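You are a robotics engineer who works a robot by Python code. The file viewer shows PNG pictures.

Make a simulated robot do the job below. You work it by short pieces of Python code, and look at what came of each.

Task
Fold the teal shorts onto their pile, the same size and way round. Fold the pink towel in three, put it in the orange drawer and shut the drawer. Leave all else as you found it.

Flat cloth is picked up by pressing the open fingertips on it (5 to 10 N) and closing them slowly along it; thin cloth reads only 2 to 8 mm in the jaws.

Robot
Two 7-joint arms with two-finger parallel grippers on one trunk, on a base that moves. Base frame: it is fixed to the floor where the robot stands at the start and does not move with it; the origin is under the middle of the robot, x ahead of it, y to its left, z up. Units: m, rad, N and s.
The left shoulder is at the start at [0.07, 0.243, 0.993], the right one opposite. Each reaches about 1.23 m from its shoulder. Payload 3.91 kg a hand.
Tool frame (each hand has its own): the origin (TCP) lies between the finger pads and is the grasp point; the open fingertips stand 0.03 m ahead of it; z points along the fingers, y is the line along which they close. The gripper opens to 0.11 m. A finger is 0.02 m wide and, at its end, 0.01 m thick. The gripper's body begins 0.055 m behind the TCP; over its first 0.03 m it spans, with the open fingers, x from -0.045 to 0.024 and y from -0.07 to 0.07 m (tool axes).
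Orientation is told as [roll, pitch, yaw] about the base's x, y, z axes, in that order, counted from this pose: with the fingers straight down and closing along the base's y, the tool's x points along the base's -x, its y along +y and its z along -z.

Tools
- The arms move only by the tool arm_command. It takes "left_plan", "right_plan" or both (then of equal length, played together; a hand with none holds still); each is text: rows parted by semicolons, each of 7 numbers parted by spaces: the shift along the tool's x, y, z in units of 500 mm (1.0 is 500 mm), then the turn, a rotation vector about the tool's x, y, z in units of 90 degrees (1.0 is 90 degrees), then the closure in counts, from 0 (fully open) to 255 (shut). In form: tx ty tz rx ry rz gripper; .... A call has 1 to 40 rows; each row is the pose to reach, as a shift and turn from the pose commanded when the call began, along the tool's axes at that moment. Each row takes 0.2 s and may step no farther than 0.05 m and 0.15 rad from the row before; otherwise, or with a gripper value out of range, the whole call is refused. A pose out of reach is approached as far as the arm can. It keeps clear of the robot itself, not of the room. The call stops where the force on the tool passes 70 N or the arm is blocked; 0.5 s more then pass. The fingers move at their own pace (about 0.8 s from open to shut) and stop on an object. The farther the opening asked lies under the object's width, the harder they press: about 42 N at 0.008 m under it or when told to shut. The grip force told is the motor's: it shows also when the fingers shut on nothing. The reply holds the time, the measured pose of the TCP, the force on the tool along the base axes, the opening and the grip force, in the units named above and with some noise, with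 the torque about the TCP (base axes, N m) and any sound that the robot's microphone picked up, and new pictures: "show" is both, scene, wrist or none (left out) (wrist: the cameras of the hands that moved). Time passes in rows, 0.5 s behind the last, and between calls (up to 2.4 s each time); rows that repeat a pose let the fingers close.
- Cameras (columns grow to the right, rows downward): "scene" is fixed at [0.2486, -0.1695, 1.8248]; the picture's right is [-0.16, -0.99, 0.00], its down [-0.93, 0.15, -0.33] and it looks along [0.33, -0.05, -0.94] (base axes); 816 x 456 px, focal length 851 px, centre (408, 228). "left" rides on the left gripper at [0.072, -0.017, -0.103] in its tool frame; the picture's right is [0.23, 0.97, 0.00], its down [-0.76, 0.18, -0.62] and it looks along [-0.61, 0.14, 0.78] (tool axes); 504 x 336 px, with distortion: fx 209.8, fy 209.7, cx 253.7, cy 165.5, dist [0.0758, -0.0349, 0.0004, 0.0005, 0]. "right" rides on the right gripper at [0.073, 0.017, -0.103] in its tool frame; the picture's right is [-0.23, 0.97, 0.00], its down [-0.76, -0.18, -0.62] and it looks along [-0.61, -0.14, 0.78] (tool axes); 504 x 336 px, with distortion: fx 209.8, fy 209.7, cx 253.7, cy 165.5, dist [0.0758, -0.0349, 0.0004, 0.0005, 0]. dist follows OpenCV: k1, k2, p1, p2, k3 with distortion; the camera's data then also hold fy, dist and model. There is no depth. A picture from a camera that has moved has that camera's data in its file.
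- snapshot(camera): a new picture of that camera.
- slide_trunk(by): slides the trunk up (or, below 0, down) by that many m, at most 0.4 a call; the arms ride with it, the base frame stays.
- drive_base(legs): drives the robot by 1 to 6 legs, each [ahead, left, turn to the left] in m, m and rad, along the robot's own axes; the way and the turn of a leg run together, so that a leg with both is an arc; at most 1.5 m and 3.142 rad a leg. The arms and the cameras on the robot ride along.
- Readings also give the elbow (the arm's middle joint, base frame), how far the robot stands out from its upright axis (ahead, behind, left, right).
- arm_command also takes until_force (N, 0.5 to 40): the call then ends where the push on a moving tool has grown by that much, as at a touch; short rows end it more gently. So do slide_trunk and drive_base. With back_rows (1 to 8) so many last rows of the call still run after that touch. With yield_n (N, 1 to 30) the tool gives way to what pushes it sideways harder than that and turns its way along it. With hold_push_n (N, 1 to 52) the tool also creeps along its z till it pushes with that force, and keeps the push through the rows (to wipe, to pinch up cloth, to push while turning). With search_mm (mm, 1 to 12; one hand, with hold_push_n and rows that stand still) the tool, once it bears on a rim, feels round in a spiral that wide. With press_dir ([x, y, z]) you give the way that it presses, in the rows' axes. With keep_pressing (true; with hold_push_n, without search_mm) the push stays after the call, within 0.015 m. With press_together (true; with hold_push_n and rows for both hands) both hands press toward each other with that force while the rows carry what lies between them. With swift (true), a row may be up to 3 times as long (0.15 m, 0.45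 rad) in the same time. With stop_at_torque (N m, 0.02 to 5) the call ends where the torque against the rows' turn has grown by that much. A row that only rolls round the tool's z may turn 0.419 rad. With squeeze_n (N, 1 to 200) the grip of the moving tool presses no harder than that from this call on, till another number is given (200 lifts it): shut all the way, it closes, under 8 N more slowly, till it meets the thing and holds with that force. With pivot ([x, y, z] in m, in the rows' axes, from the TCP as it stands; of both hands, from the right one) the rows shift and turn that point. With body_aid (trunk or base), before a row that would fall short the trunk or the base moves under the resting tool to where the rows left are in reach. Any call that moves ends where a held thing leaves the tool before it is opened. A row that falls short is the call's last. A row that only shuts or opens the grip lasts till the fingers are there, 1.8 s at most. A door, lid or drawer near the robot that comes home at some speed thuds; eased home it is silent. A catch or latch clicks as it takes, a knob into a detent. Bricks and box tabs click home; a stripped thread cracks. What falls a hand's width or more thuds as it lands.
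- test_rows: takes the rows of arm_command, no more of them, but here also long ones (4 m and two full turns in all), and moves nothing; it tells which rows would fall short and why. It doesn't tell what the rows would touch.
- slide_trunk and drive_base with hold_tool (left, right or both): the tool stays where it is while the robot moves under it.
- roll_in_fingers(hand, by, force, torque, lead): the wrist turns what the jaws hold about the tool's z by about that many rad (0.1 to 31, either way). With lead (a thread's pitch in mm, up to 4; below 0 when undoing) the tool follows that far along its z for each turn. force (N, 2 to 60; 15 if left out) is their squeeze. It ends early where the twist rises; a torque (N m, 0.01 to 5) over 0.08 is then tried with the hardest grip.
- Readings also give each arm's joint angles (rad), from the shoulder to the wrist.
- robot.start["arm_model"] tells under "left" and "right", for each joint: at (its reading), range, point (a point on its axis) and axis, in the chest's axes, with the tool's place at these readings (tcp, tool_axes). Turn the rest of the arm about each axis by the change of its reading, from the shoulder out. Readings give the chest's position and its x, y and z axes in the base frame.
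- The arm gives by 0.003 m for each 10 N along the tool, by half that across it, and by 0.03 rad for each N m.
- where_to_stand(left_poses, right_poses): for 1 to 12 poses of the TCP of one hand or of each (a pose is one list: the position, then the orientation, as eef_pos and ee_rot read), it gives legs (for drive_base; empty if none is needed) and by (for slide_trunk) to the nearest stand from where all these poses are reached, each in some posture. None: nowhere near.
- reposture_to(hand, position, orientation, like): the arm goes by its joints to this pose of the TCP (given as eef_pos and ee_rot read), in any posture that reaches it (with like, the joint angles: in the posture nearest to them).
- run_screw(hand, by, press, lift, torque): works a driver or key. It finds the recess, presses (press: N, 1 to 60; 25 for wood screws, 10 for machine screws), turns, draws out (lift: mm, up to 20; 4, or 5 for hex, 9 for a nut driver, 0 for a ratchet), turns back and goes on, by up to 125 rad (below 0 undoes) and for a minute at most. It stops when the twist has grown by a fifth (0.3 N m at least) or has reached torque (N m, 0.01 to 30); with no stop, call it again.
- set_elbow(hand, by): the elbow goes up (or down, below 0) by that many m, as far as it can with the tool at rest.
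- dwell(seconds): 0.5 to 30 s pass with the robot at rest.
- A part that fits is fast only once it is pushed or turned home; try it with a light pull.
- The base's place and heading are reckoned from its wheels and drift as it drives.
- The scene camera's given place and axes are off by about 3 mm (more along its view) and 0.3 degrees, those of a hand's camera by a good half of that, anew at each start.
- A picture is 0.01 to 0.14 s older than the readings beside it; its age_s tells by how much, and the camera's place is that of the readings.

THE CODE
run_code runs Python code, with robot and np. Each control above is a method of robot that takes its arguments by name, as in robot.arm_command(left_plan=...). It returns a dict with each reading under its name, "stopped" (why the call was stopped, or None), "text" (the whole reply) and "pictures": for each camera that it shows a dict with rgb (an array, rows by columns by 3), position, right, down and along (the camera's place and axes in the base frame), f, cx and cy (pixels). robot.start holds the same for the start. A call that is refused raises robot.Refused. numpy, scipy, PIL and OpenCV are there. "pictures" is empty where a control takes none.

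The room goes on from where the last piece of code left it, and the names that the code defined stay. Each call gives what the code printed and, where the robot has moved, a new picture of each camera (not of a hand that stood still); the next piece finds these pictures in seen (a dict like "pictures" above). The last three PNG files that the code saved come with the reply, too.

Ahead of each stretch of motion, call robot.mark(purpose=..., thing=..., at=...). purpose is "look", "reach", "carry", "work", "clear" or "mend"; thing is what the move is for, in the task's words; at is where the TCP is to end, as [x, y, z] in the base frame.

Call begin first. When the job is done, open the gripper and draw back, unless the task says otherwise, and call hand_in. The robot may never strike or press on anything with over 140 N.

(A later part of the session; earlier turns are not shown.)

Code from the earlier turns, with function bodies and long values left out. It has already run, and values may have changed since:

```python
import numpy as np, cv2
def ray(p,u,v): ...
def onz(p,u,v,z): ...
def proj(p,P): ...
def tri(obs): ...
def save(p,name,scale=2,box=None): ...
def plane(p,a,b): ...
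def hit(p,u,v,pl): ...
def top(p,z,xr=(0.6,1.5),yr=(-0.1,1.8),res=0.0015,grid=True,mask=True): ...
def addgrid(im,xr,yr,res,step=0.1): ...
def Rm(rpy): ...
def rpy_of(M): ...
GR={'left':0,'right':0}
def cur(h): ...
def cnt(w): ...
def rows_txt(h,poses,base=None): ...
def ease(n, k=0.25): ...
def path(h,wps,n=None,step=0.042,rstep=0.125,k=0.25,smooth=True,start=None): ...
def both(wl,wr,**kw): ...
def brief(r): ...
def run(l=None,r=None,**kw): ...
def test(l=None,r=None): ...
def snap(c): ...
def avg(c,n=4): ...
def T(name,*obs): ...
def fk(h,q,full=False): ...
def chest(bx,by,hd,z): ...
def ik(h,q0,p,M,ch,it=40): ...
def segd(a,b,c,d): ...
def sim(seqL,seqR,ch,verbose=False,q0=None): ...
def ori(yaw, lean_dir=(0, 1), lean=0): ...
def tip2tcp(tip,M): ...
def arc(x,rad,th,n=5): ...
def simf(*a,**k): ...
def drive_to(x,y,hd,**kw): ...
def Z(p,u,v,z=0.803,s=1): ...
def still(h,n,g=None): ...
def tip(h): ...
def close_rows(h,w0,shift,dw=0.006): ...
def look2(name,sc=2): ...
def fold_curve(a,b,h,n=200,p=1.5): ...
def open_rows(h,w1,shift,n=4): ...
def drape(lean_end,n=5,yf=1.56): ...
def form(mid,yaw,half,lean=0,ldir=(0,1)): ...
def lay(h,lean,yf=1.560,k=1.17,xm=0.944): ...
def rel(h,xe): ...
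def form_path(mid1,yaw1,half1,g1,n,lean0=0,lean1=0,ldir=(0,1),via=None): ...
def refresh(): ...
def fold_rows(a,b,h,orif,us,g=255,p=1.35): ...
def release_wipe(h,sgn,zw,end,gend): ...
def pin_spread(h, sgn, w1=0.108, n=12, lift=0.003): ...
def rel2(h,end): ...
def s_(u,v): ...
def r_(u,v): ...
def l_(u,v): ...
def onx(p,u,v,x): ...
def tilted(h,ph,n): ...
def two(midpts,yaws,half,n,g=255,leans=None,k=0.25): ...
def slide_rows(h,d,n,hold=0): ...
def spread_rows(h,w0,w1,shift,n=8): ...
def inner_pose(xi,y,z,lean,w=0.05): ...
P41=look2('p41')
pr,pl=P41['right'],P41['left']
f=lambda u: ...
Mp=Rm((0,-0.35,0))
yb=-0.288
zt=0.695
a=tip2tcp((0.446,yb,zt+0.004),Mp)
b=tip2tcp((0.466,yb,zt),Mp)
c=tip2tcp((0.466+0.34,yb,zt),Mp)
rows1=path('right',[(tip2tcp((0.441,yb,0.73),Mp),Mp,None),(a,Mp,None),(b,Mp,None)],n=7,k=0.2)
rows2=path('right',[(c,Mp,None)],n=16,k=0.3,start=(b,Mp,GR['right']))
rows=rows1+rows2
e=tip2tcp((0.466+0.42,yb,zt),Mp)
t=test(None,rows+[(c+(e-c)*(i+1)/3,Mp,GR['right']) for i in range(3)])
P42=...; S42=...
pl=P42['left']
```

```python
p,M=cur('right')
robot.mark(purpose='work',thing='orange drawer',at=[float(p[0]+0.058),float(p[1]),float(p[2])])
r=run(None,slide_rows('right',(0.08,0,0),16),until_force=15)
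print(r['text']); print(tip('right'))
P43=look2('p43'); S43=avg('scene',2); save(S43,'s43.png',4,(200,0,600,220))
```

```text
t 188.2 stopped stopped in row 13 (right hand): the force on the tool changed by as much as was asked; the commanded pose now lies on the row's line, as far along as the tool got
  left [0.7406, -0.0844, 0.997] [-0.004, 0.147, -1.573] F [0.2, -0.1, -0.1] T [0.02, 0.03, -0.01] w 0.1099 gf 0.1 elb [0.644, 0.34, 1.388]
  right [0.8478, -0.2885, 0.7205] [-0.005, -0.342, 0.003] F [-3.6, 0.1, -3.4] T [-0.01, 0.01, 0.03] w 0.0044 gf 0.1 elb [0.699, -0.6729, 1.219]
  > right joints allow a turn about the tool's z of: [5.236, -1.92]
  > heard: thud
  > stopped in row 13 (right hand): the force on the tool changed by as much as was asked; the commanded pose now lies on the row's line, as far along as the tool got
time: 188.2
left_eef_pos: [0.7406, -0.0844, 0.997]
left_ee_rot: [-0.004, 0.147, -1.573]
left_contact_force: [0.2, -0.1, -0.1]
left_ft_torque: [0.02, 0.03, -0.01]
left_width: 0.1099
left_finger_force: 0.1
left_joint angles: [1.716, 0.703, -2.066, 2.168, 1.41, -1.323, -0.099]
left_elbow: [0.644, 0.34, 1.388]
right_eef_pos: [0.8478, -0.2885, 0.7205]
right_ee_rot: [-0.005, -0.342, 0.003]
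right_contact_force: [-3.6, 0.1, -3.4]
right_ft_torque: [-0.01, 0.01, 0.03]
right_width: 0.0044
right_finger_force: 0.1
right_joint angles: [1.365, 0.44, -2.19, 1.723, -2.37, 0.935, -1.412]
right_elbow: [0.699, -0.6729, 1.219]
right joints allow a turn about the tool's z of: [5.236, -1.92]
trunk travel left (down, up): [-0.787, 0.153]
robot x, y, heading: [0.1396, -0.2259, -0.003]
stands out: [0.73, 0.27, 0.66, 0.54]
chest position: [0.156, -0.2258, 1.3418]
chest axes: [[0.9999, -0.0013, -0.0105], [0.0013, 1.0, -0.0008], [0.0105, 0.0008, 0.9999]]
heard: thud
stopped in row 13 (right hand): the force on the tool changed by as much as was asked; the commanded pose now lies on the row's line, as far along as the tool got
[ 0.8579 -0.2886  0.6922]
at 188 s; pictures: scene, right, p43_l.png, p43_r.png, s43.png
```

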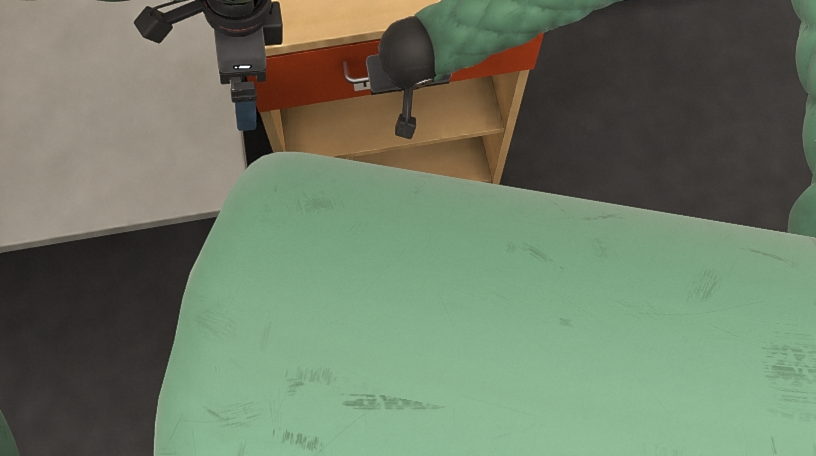

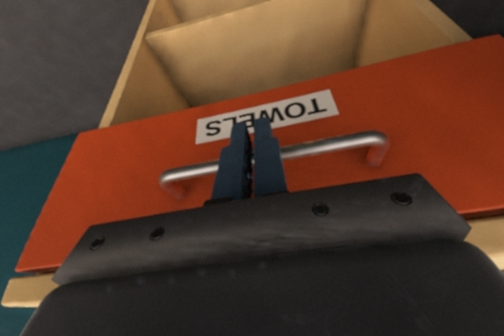

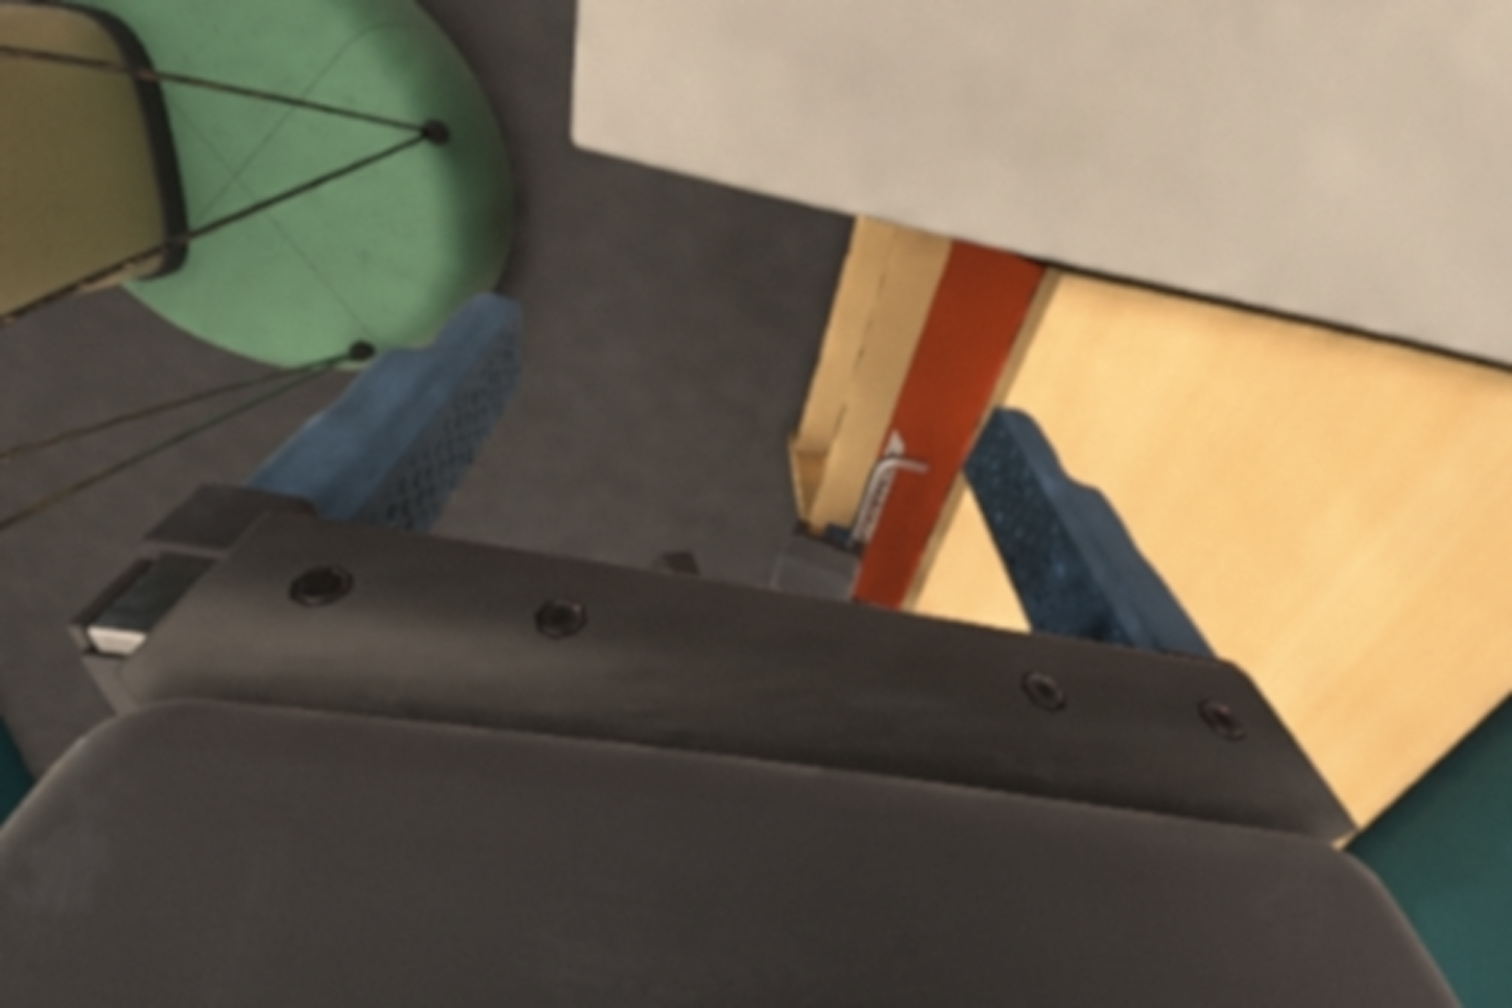

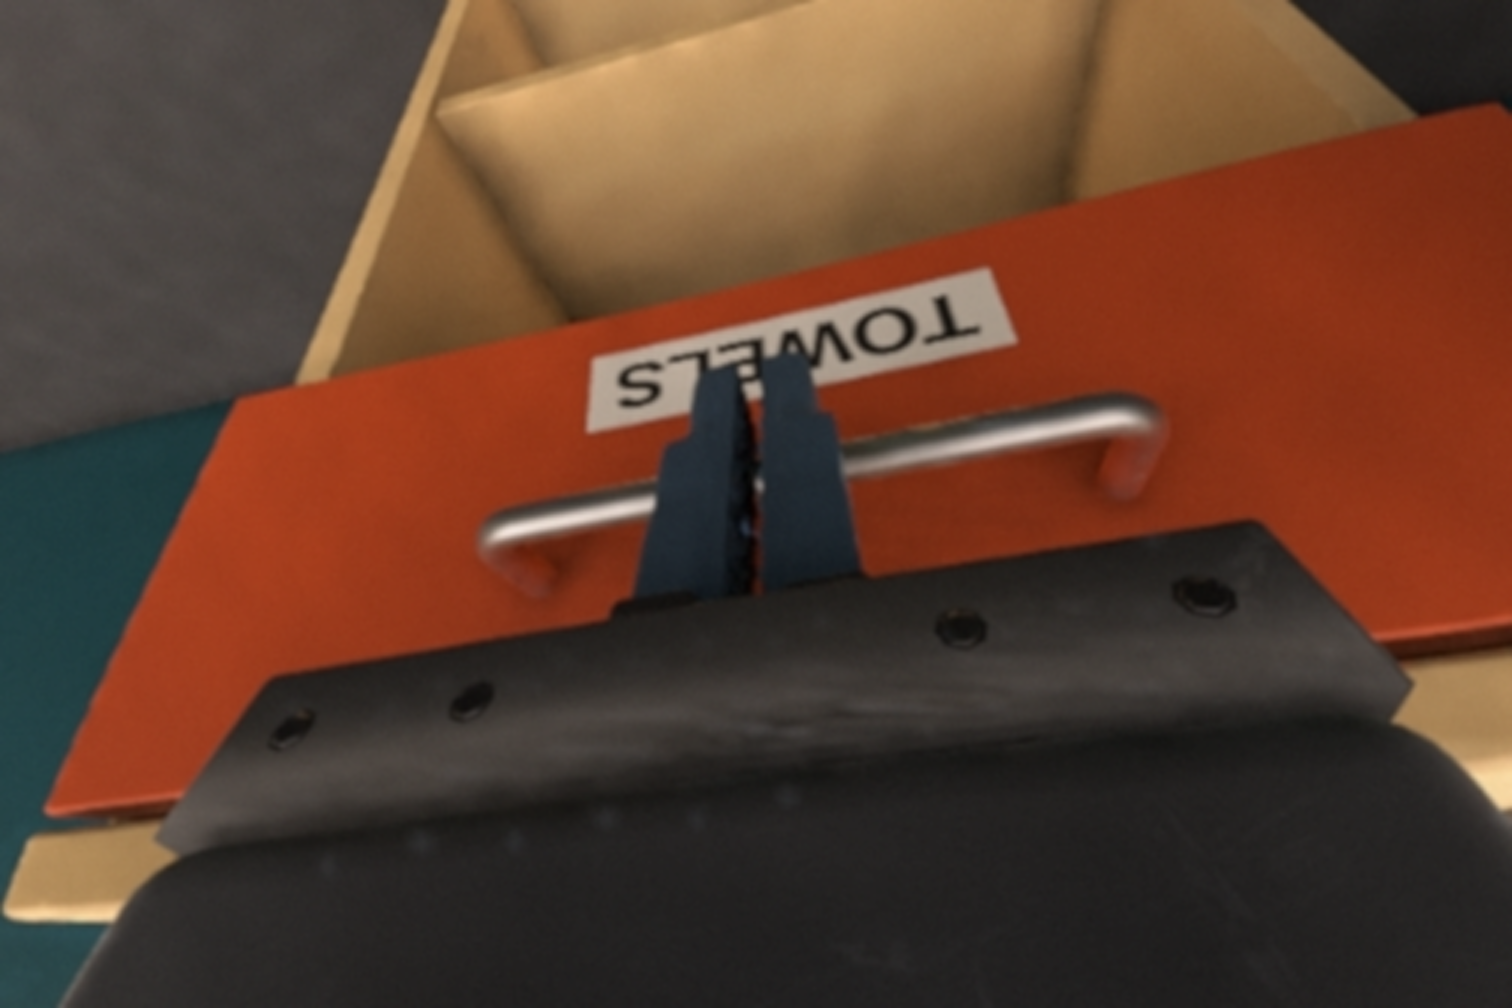

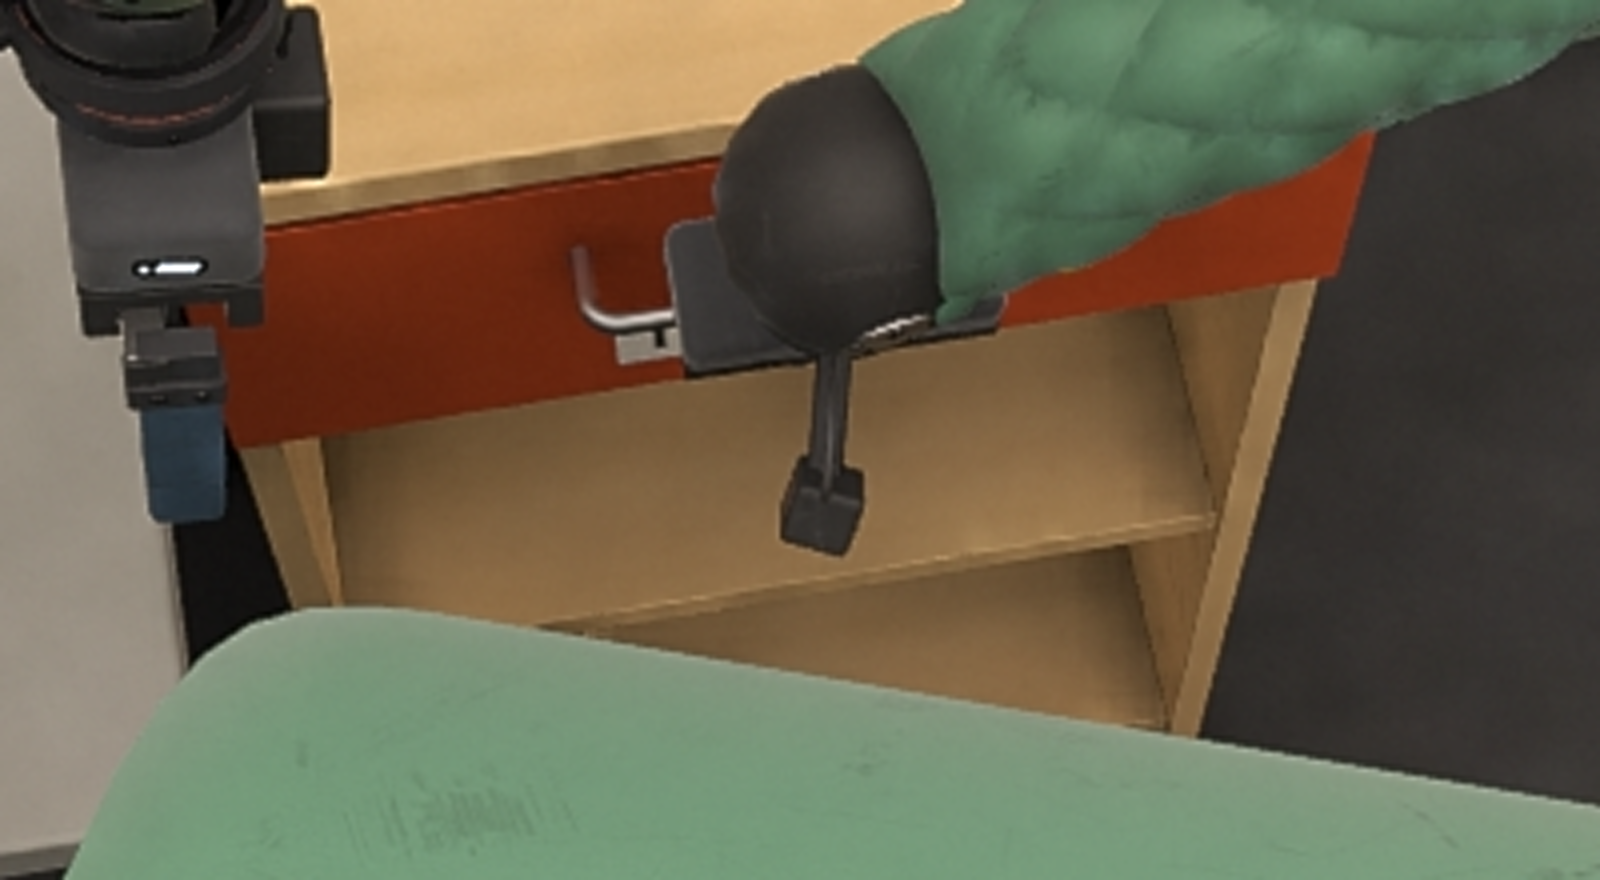

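```python
p,M=cur('right')
end=np.array([0.66,-0.34,0.90])
rows=path('right',[(p+np.array([-0.04,0,0.008]),M,200),(end,Rm((0,-0.25,0)),0)],k=0.25)
t=test(None,rows)
if 'every row is in reach' in t['text']:
    robot.mark(purpose='clear',thing='orange drawer',at=[float(v) for v in end])
    r=run(None,rows)
    P44=look2('p44'); S44=avg('scene',2); save(S44,'s44.png',2)
import os,glob
print([os.path.basename(f) for f in sorted(glob.glob('*.png'),key=os.path.getmtime)], os.getcwd())
```

```text
every row is in reach
t 190.9 stopped None
  left [0.7398, -0.0852, 0.9983] [-0.004, 0.147, -1.574] F [0.3, -0.2, -0.2] T [0.03, 0.04, -0.01] w 0.1099 gf 0.1 elb [0.644, 0.34, 1.388]
  right [0.659, -0.3403, 0.9008] [0.007, -0.258, -0.002] F [0.0, -0.2, -0.2] T [0.03, 0.0, 0.0] w 0.1099 gf 0.1 elb [0.651, -0.786, 1.314]
  > right joints allow a turn about the tool's z of: [5.411, -1.92]
['s0.png', 'l0.png', 'r0.png', 'l0c.png', 'l1.png', 's1.png', 't2.png', 't1.png', 'l2.png', 'l3.png', 'r3.png', 'pile.png', 'shorts.png', 'pz.png', 'l5.png', 'r5.png', 't5.png', 'p6_l.png', 'p6_r.png', 'p7_l.png', 'p7_r.png', 't7.png', 'p8_l.png', 'p8_r.png', 'p9_l.png', 'p9_r.png', 't9.png', 'p10_l.png', 'p10_r.png', 'p11_l.png', 'p11_r.png', 't11.png', 't10.png', 't12.png', 'l12.png', 'p13_l.png', 'p13_r.png', 'p14_l.png', 'p14_r.png', 'p15_l.png', 'p15_r.png', 't15.png', 'p16_l.png', 'p16_r.png', 'p17_l.png', 'p17_r.png', 'p18_l.png', 'p18_r.png', 't18.png', 'l19.png', 't19.png', 't19b.png', 't20.png', 'p21_l.png', 'p21_r.png', 'p22_l.png', 'p22_r.png', 't22.png', 'p23_l.png', 'p23_r.png', 't23.png', 'p24_l.png', 'p24_r.png', 't24.png', 'p25_l.png', 'p25_r.png', 't25.png', 't26.png', 'p27_l.png', 'p27_r.png', 'p28_l.png', 'p28_r.png', 't28.png', 'p29_l.png', 'p29_r.png', 't29.png', 'p30_l.png', 'p30_r.png',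 'p31_l.png', 'p31_r.png', 'p32_l.png', 'p32_r.png', 's33.png', 'l33.png', 'r33.png', 'p34_l.png', 'p34_r.png', 'p35_l.png', 'p35_r.png', 'p37_l.png', 'p37_r.png', 't37.png', 'z3.png', 'p39_l.png', 'p39_r.png', 'p38_l.png', 'p40_l.png', 'p40_r.png', 't40.png', 'p41_l.png', 'p41_r.png', 's41.png', 'p42_l.png', 'p42_r.png', 's42.png', 'z1.png', 'z2.png', 'p43_l.png', 'p43_r.png', 's43.png', 'p44_l.png', 'p44_r.png', 's44.png'] /workdir/runs/start0
at 191 s; pictures: scene, right, p44_l.png, p44_r.png, s44.png
```

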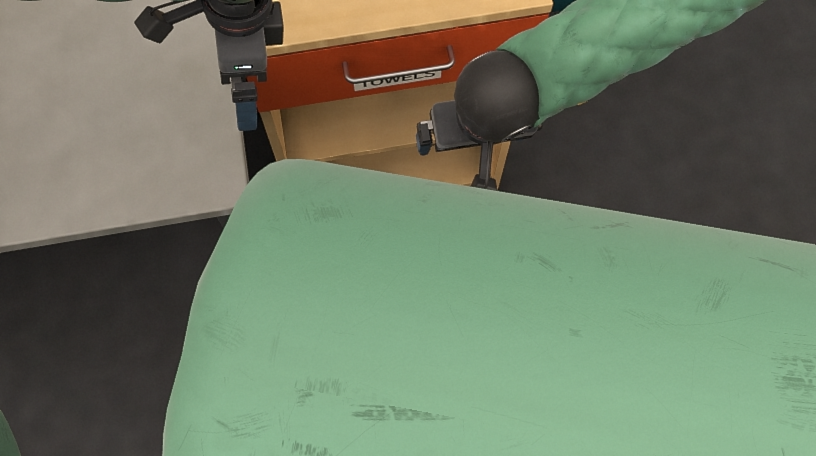

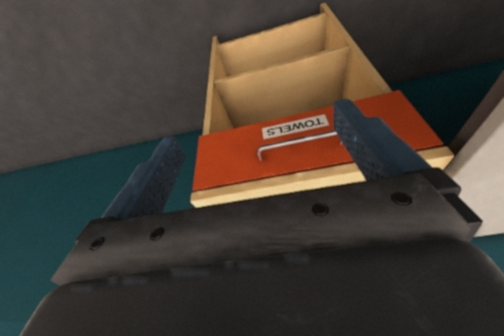

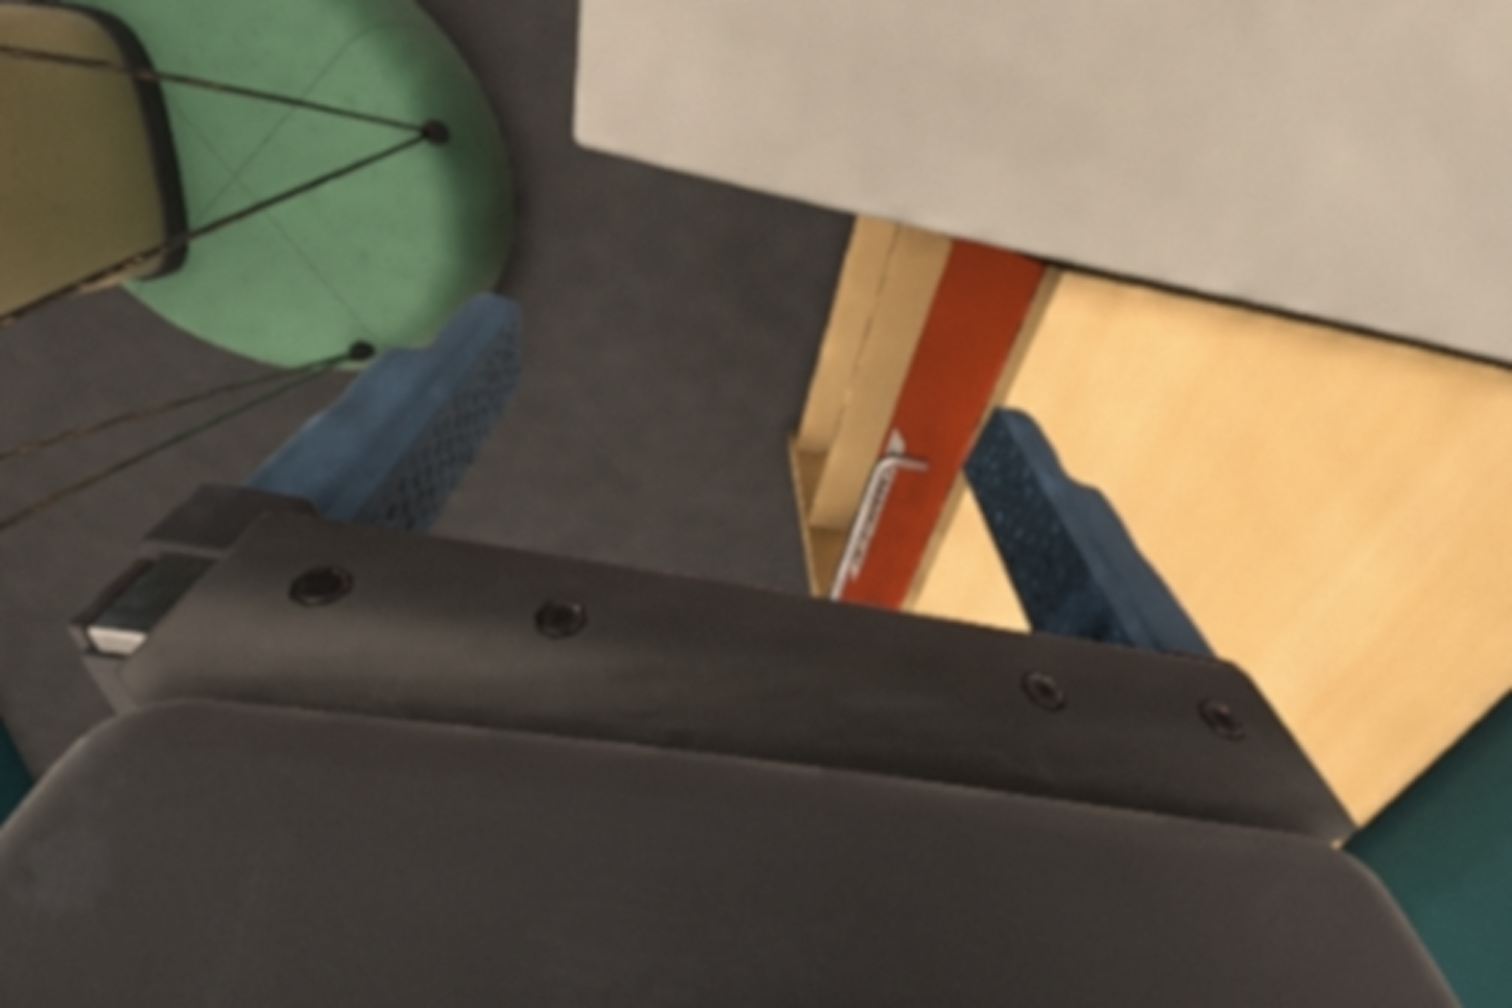

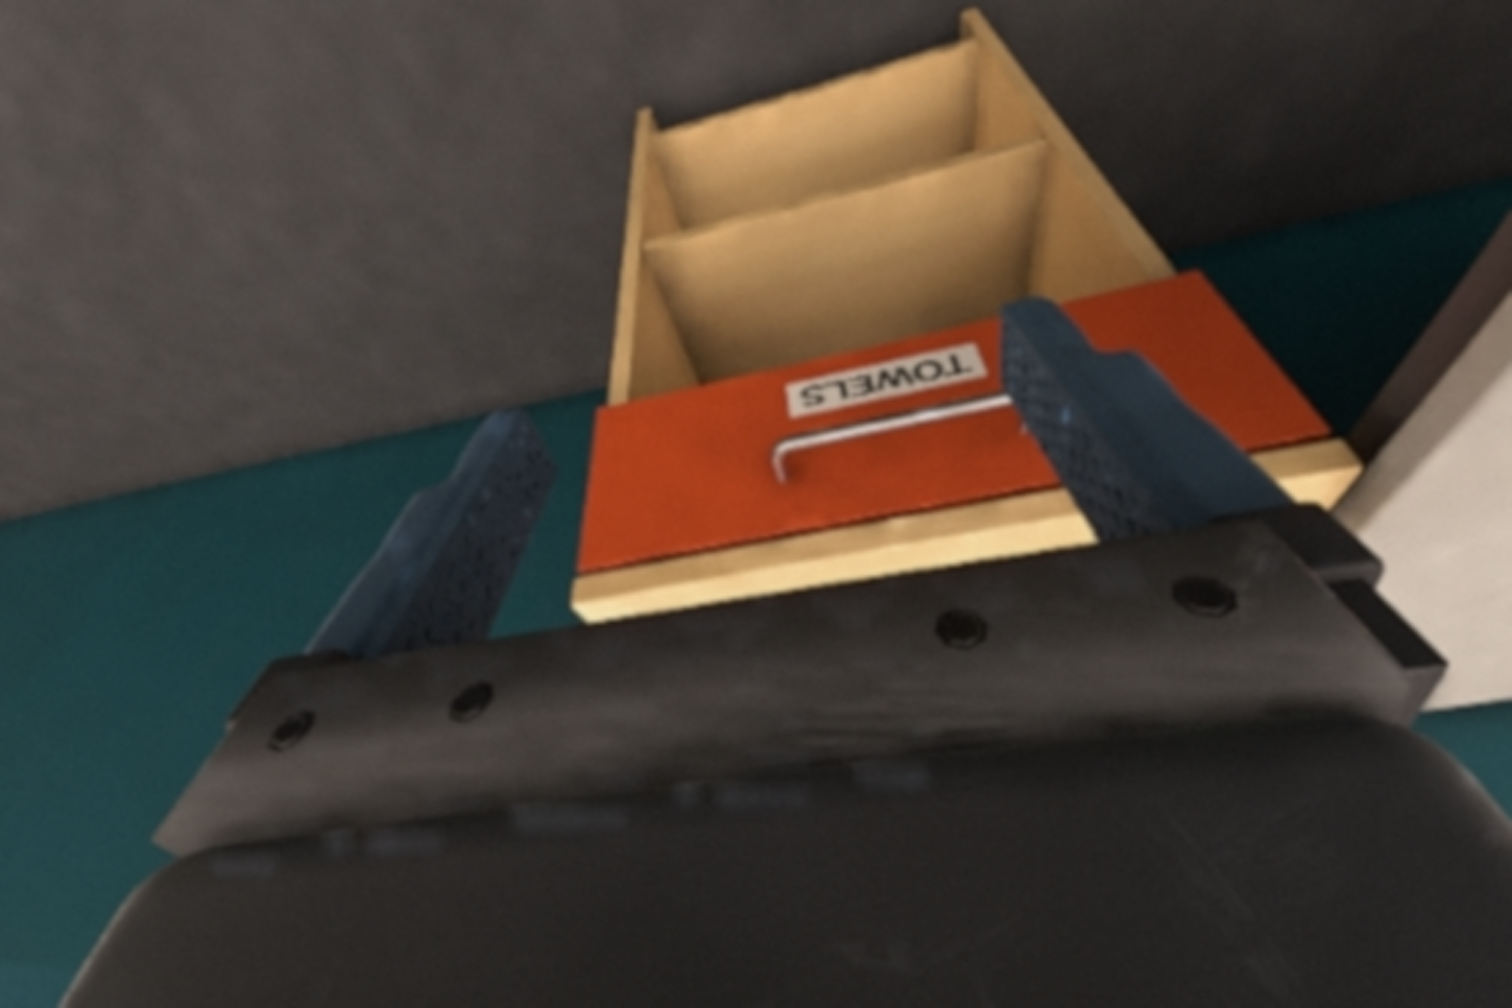

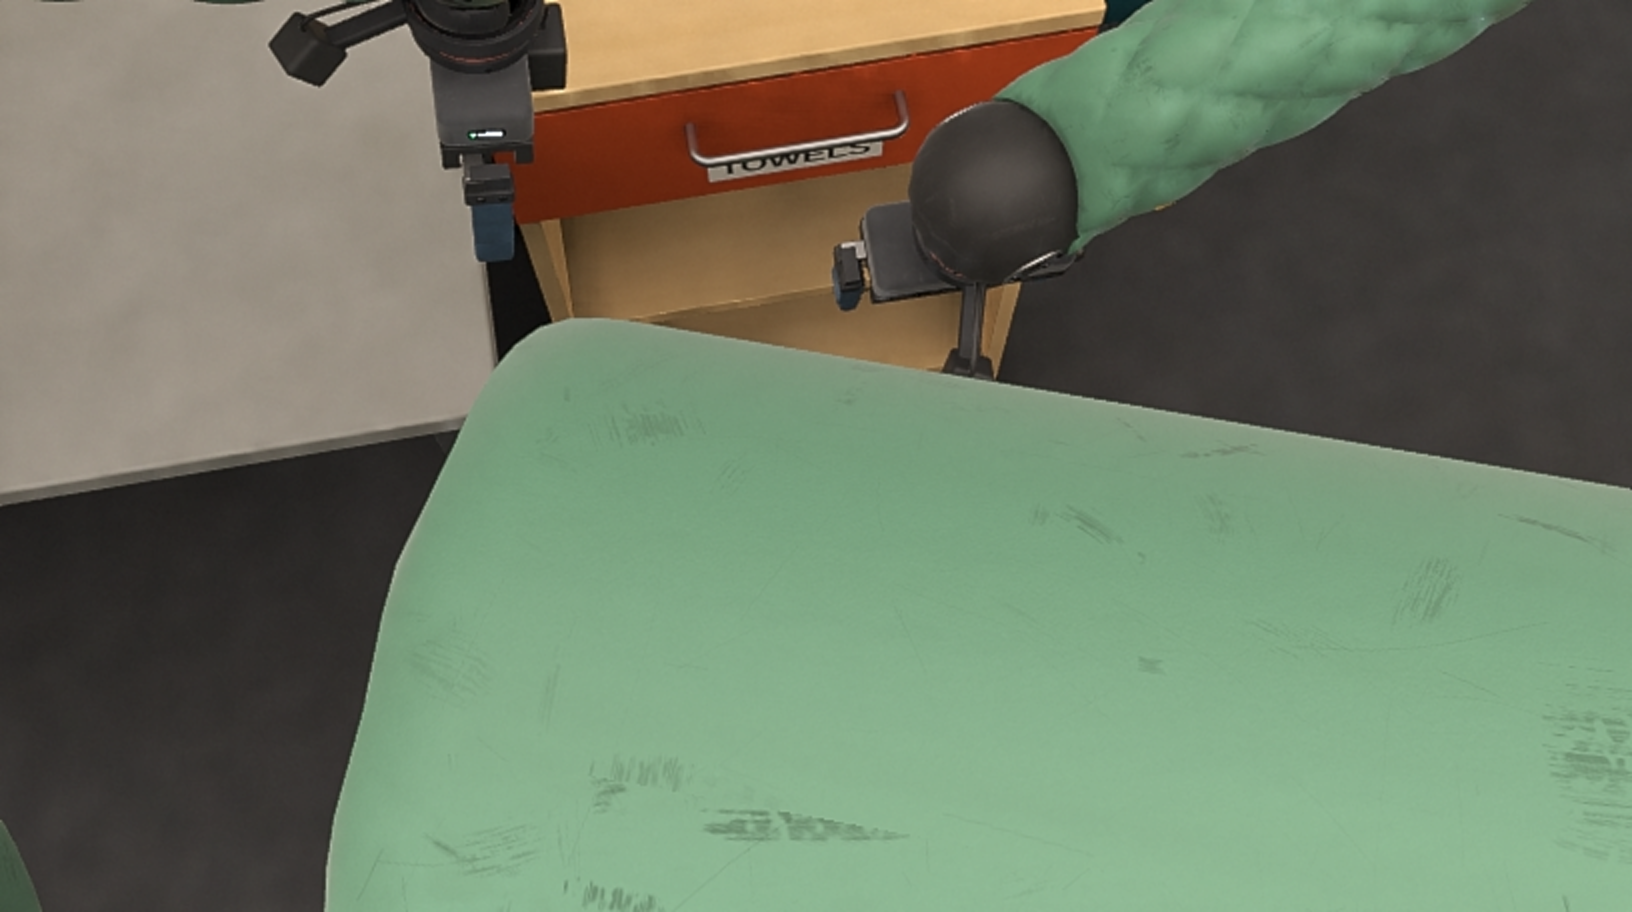

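View /workdir/runs/start0/t19.png

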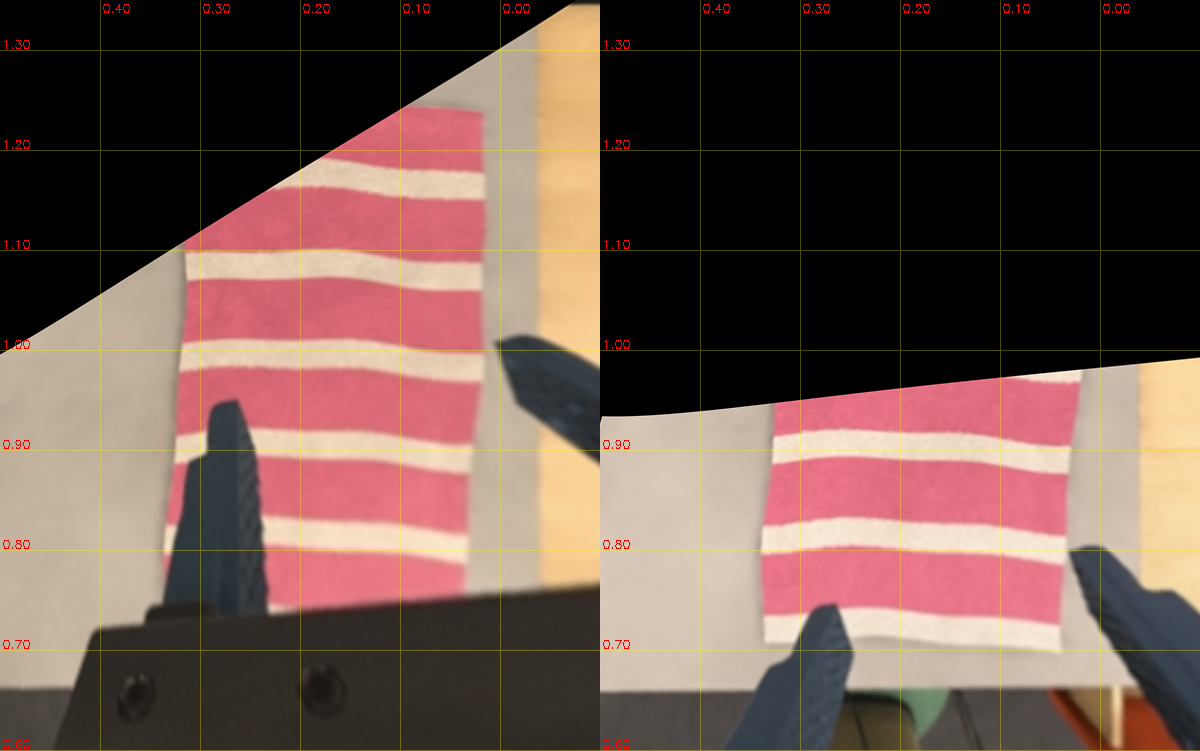

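View /workdir/runs/start0/p29_l.png

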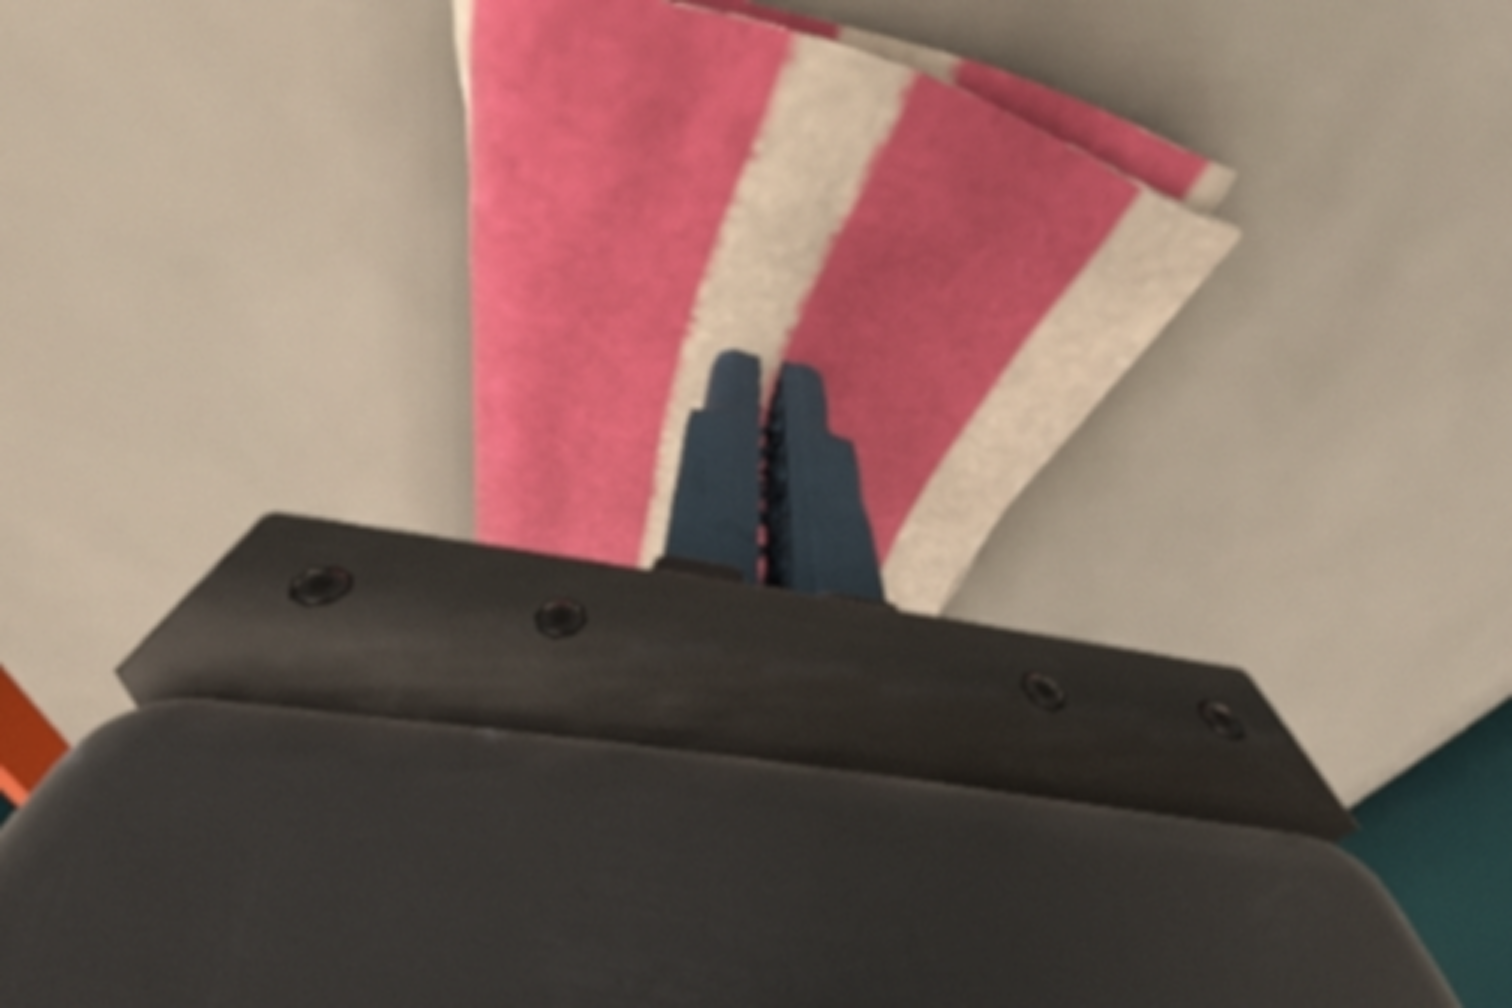

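View /workdir/runs/start0/s0.png

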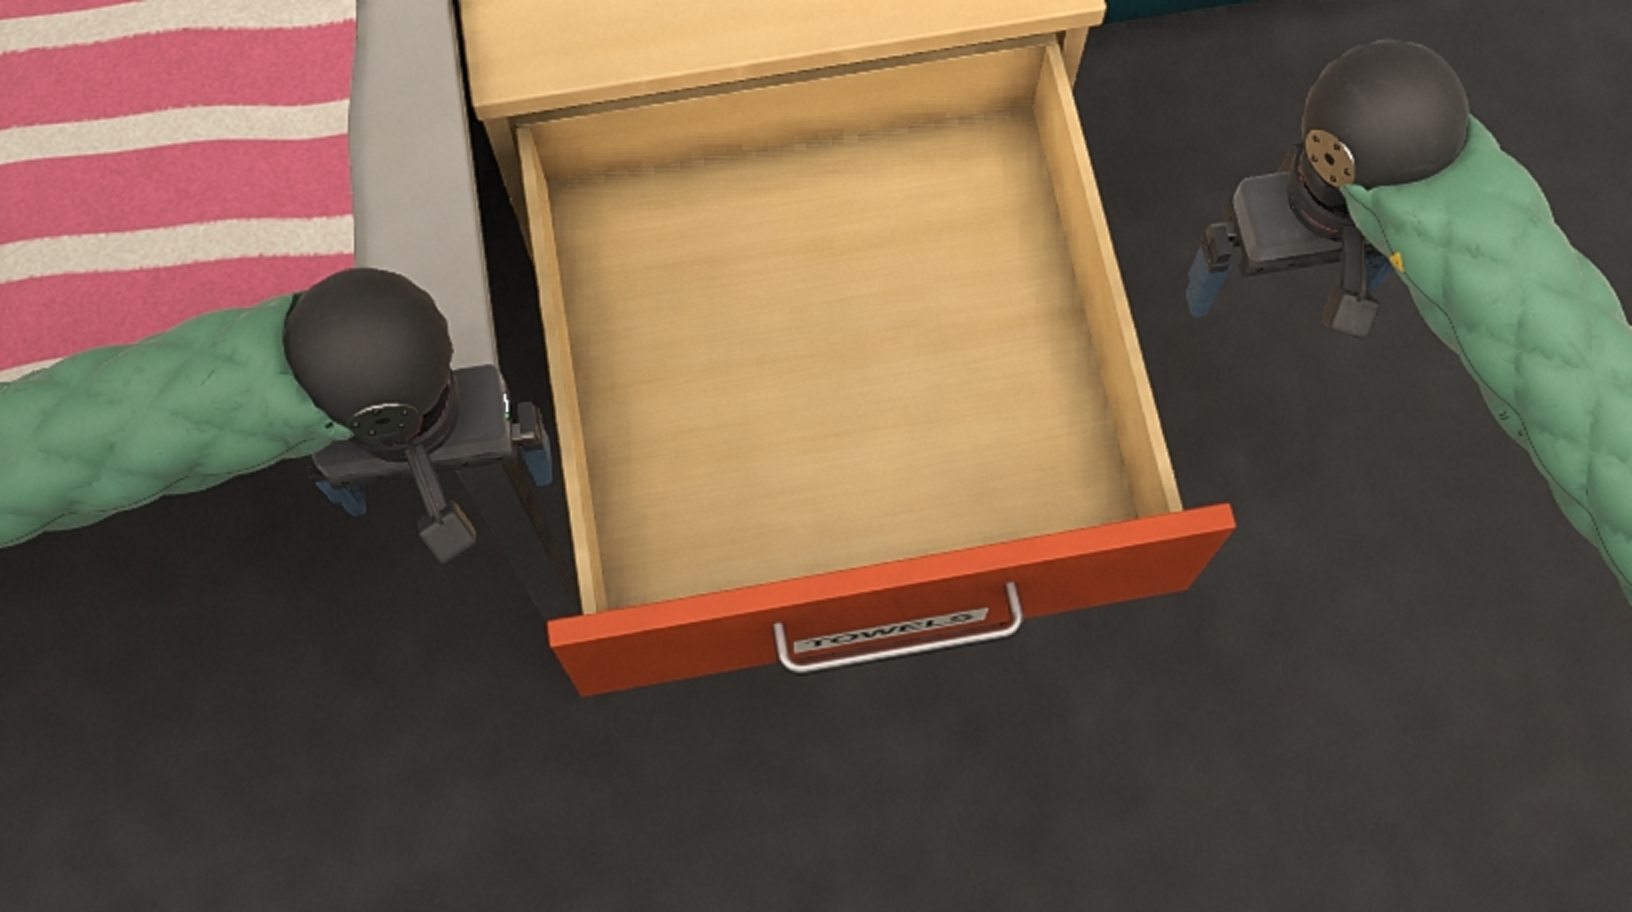

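View /workdir/runs/start0/t18.png

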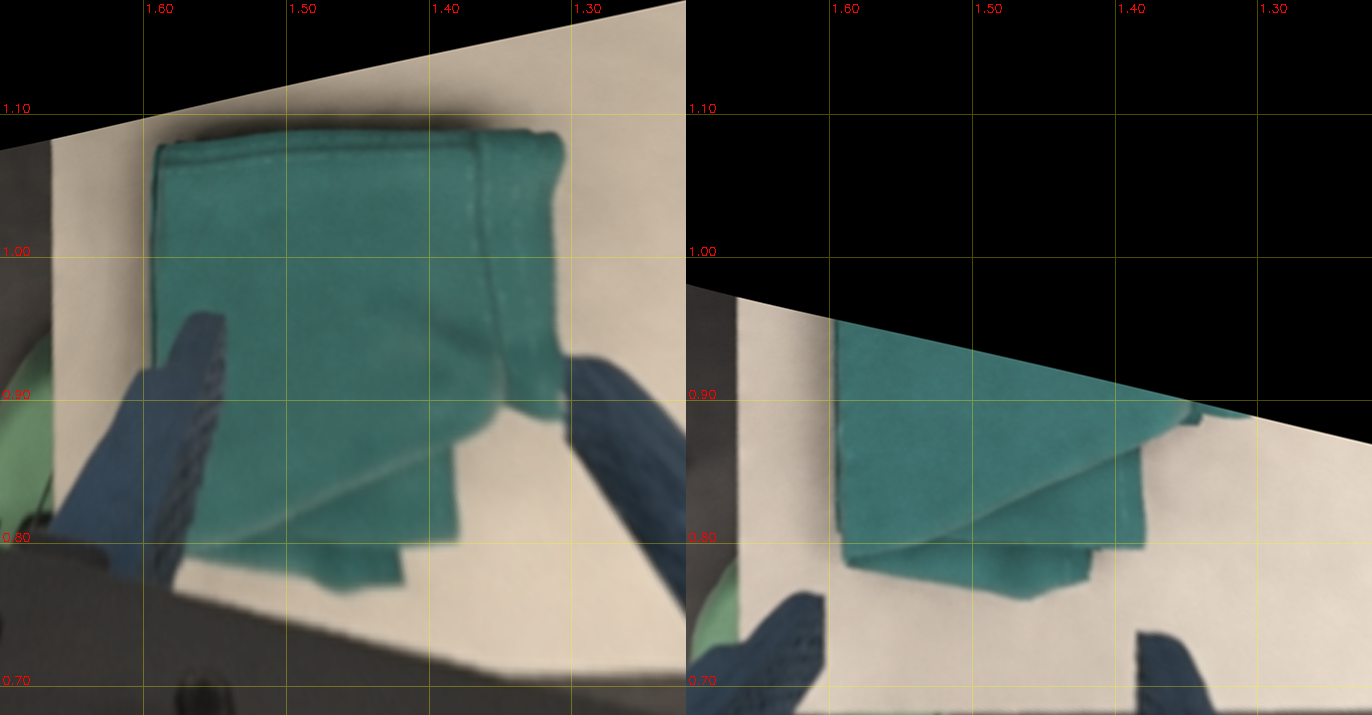

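Request:
hand_in()

```text
Handed in.
```

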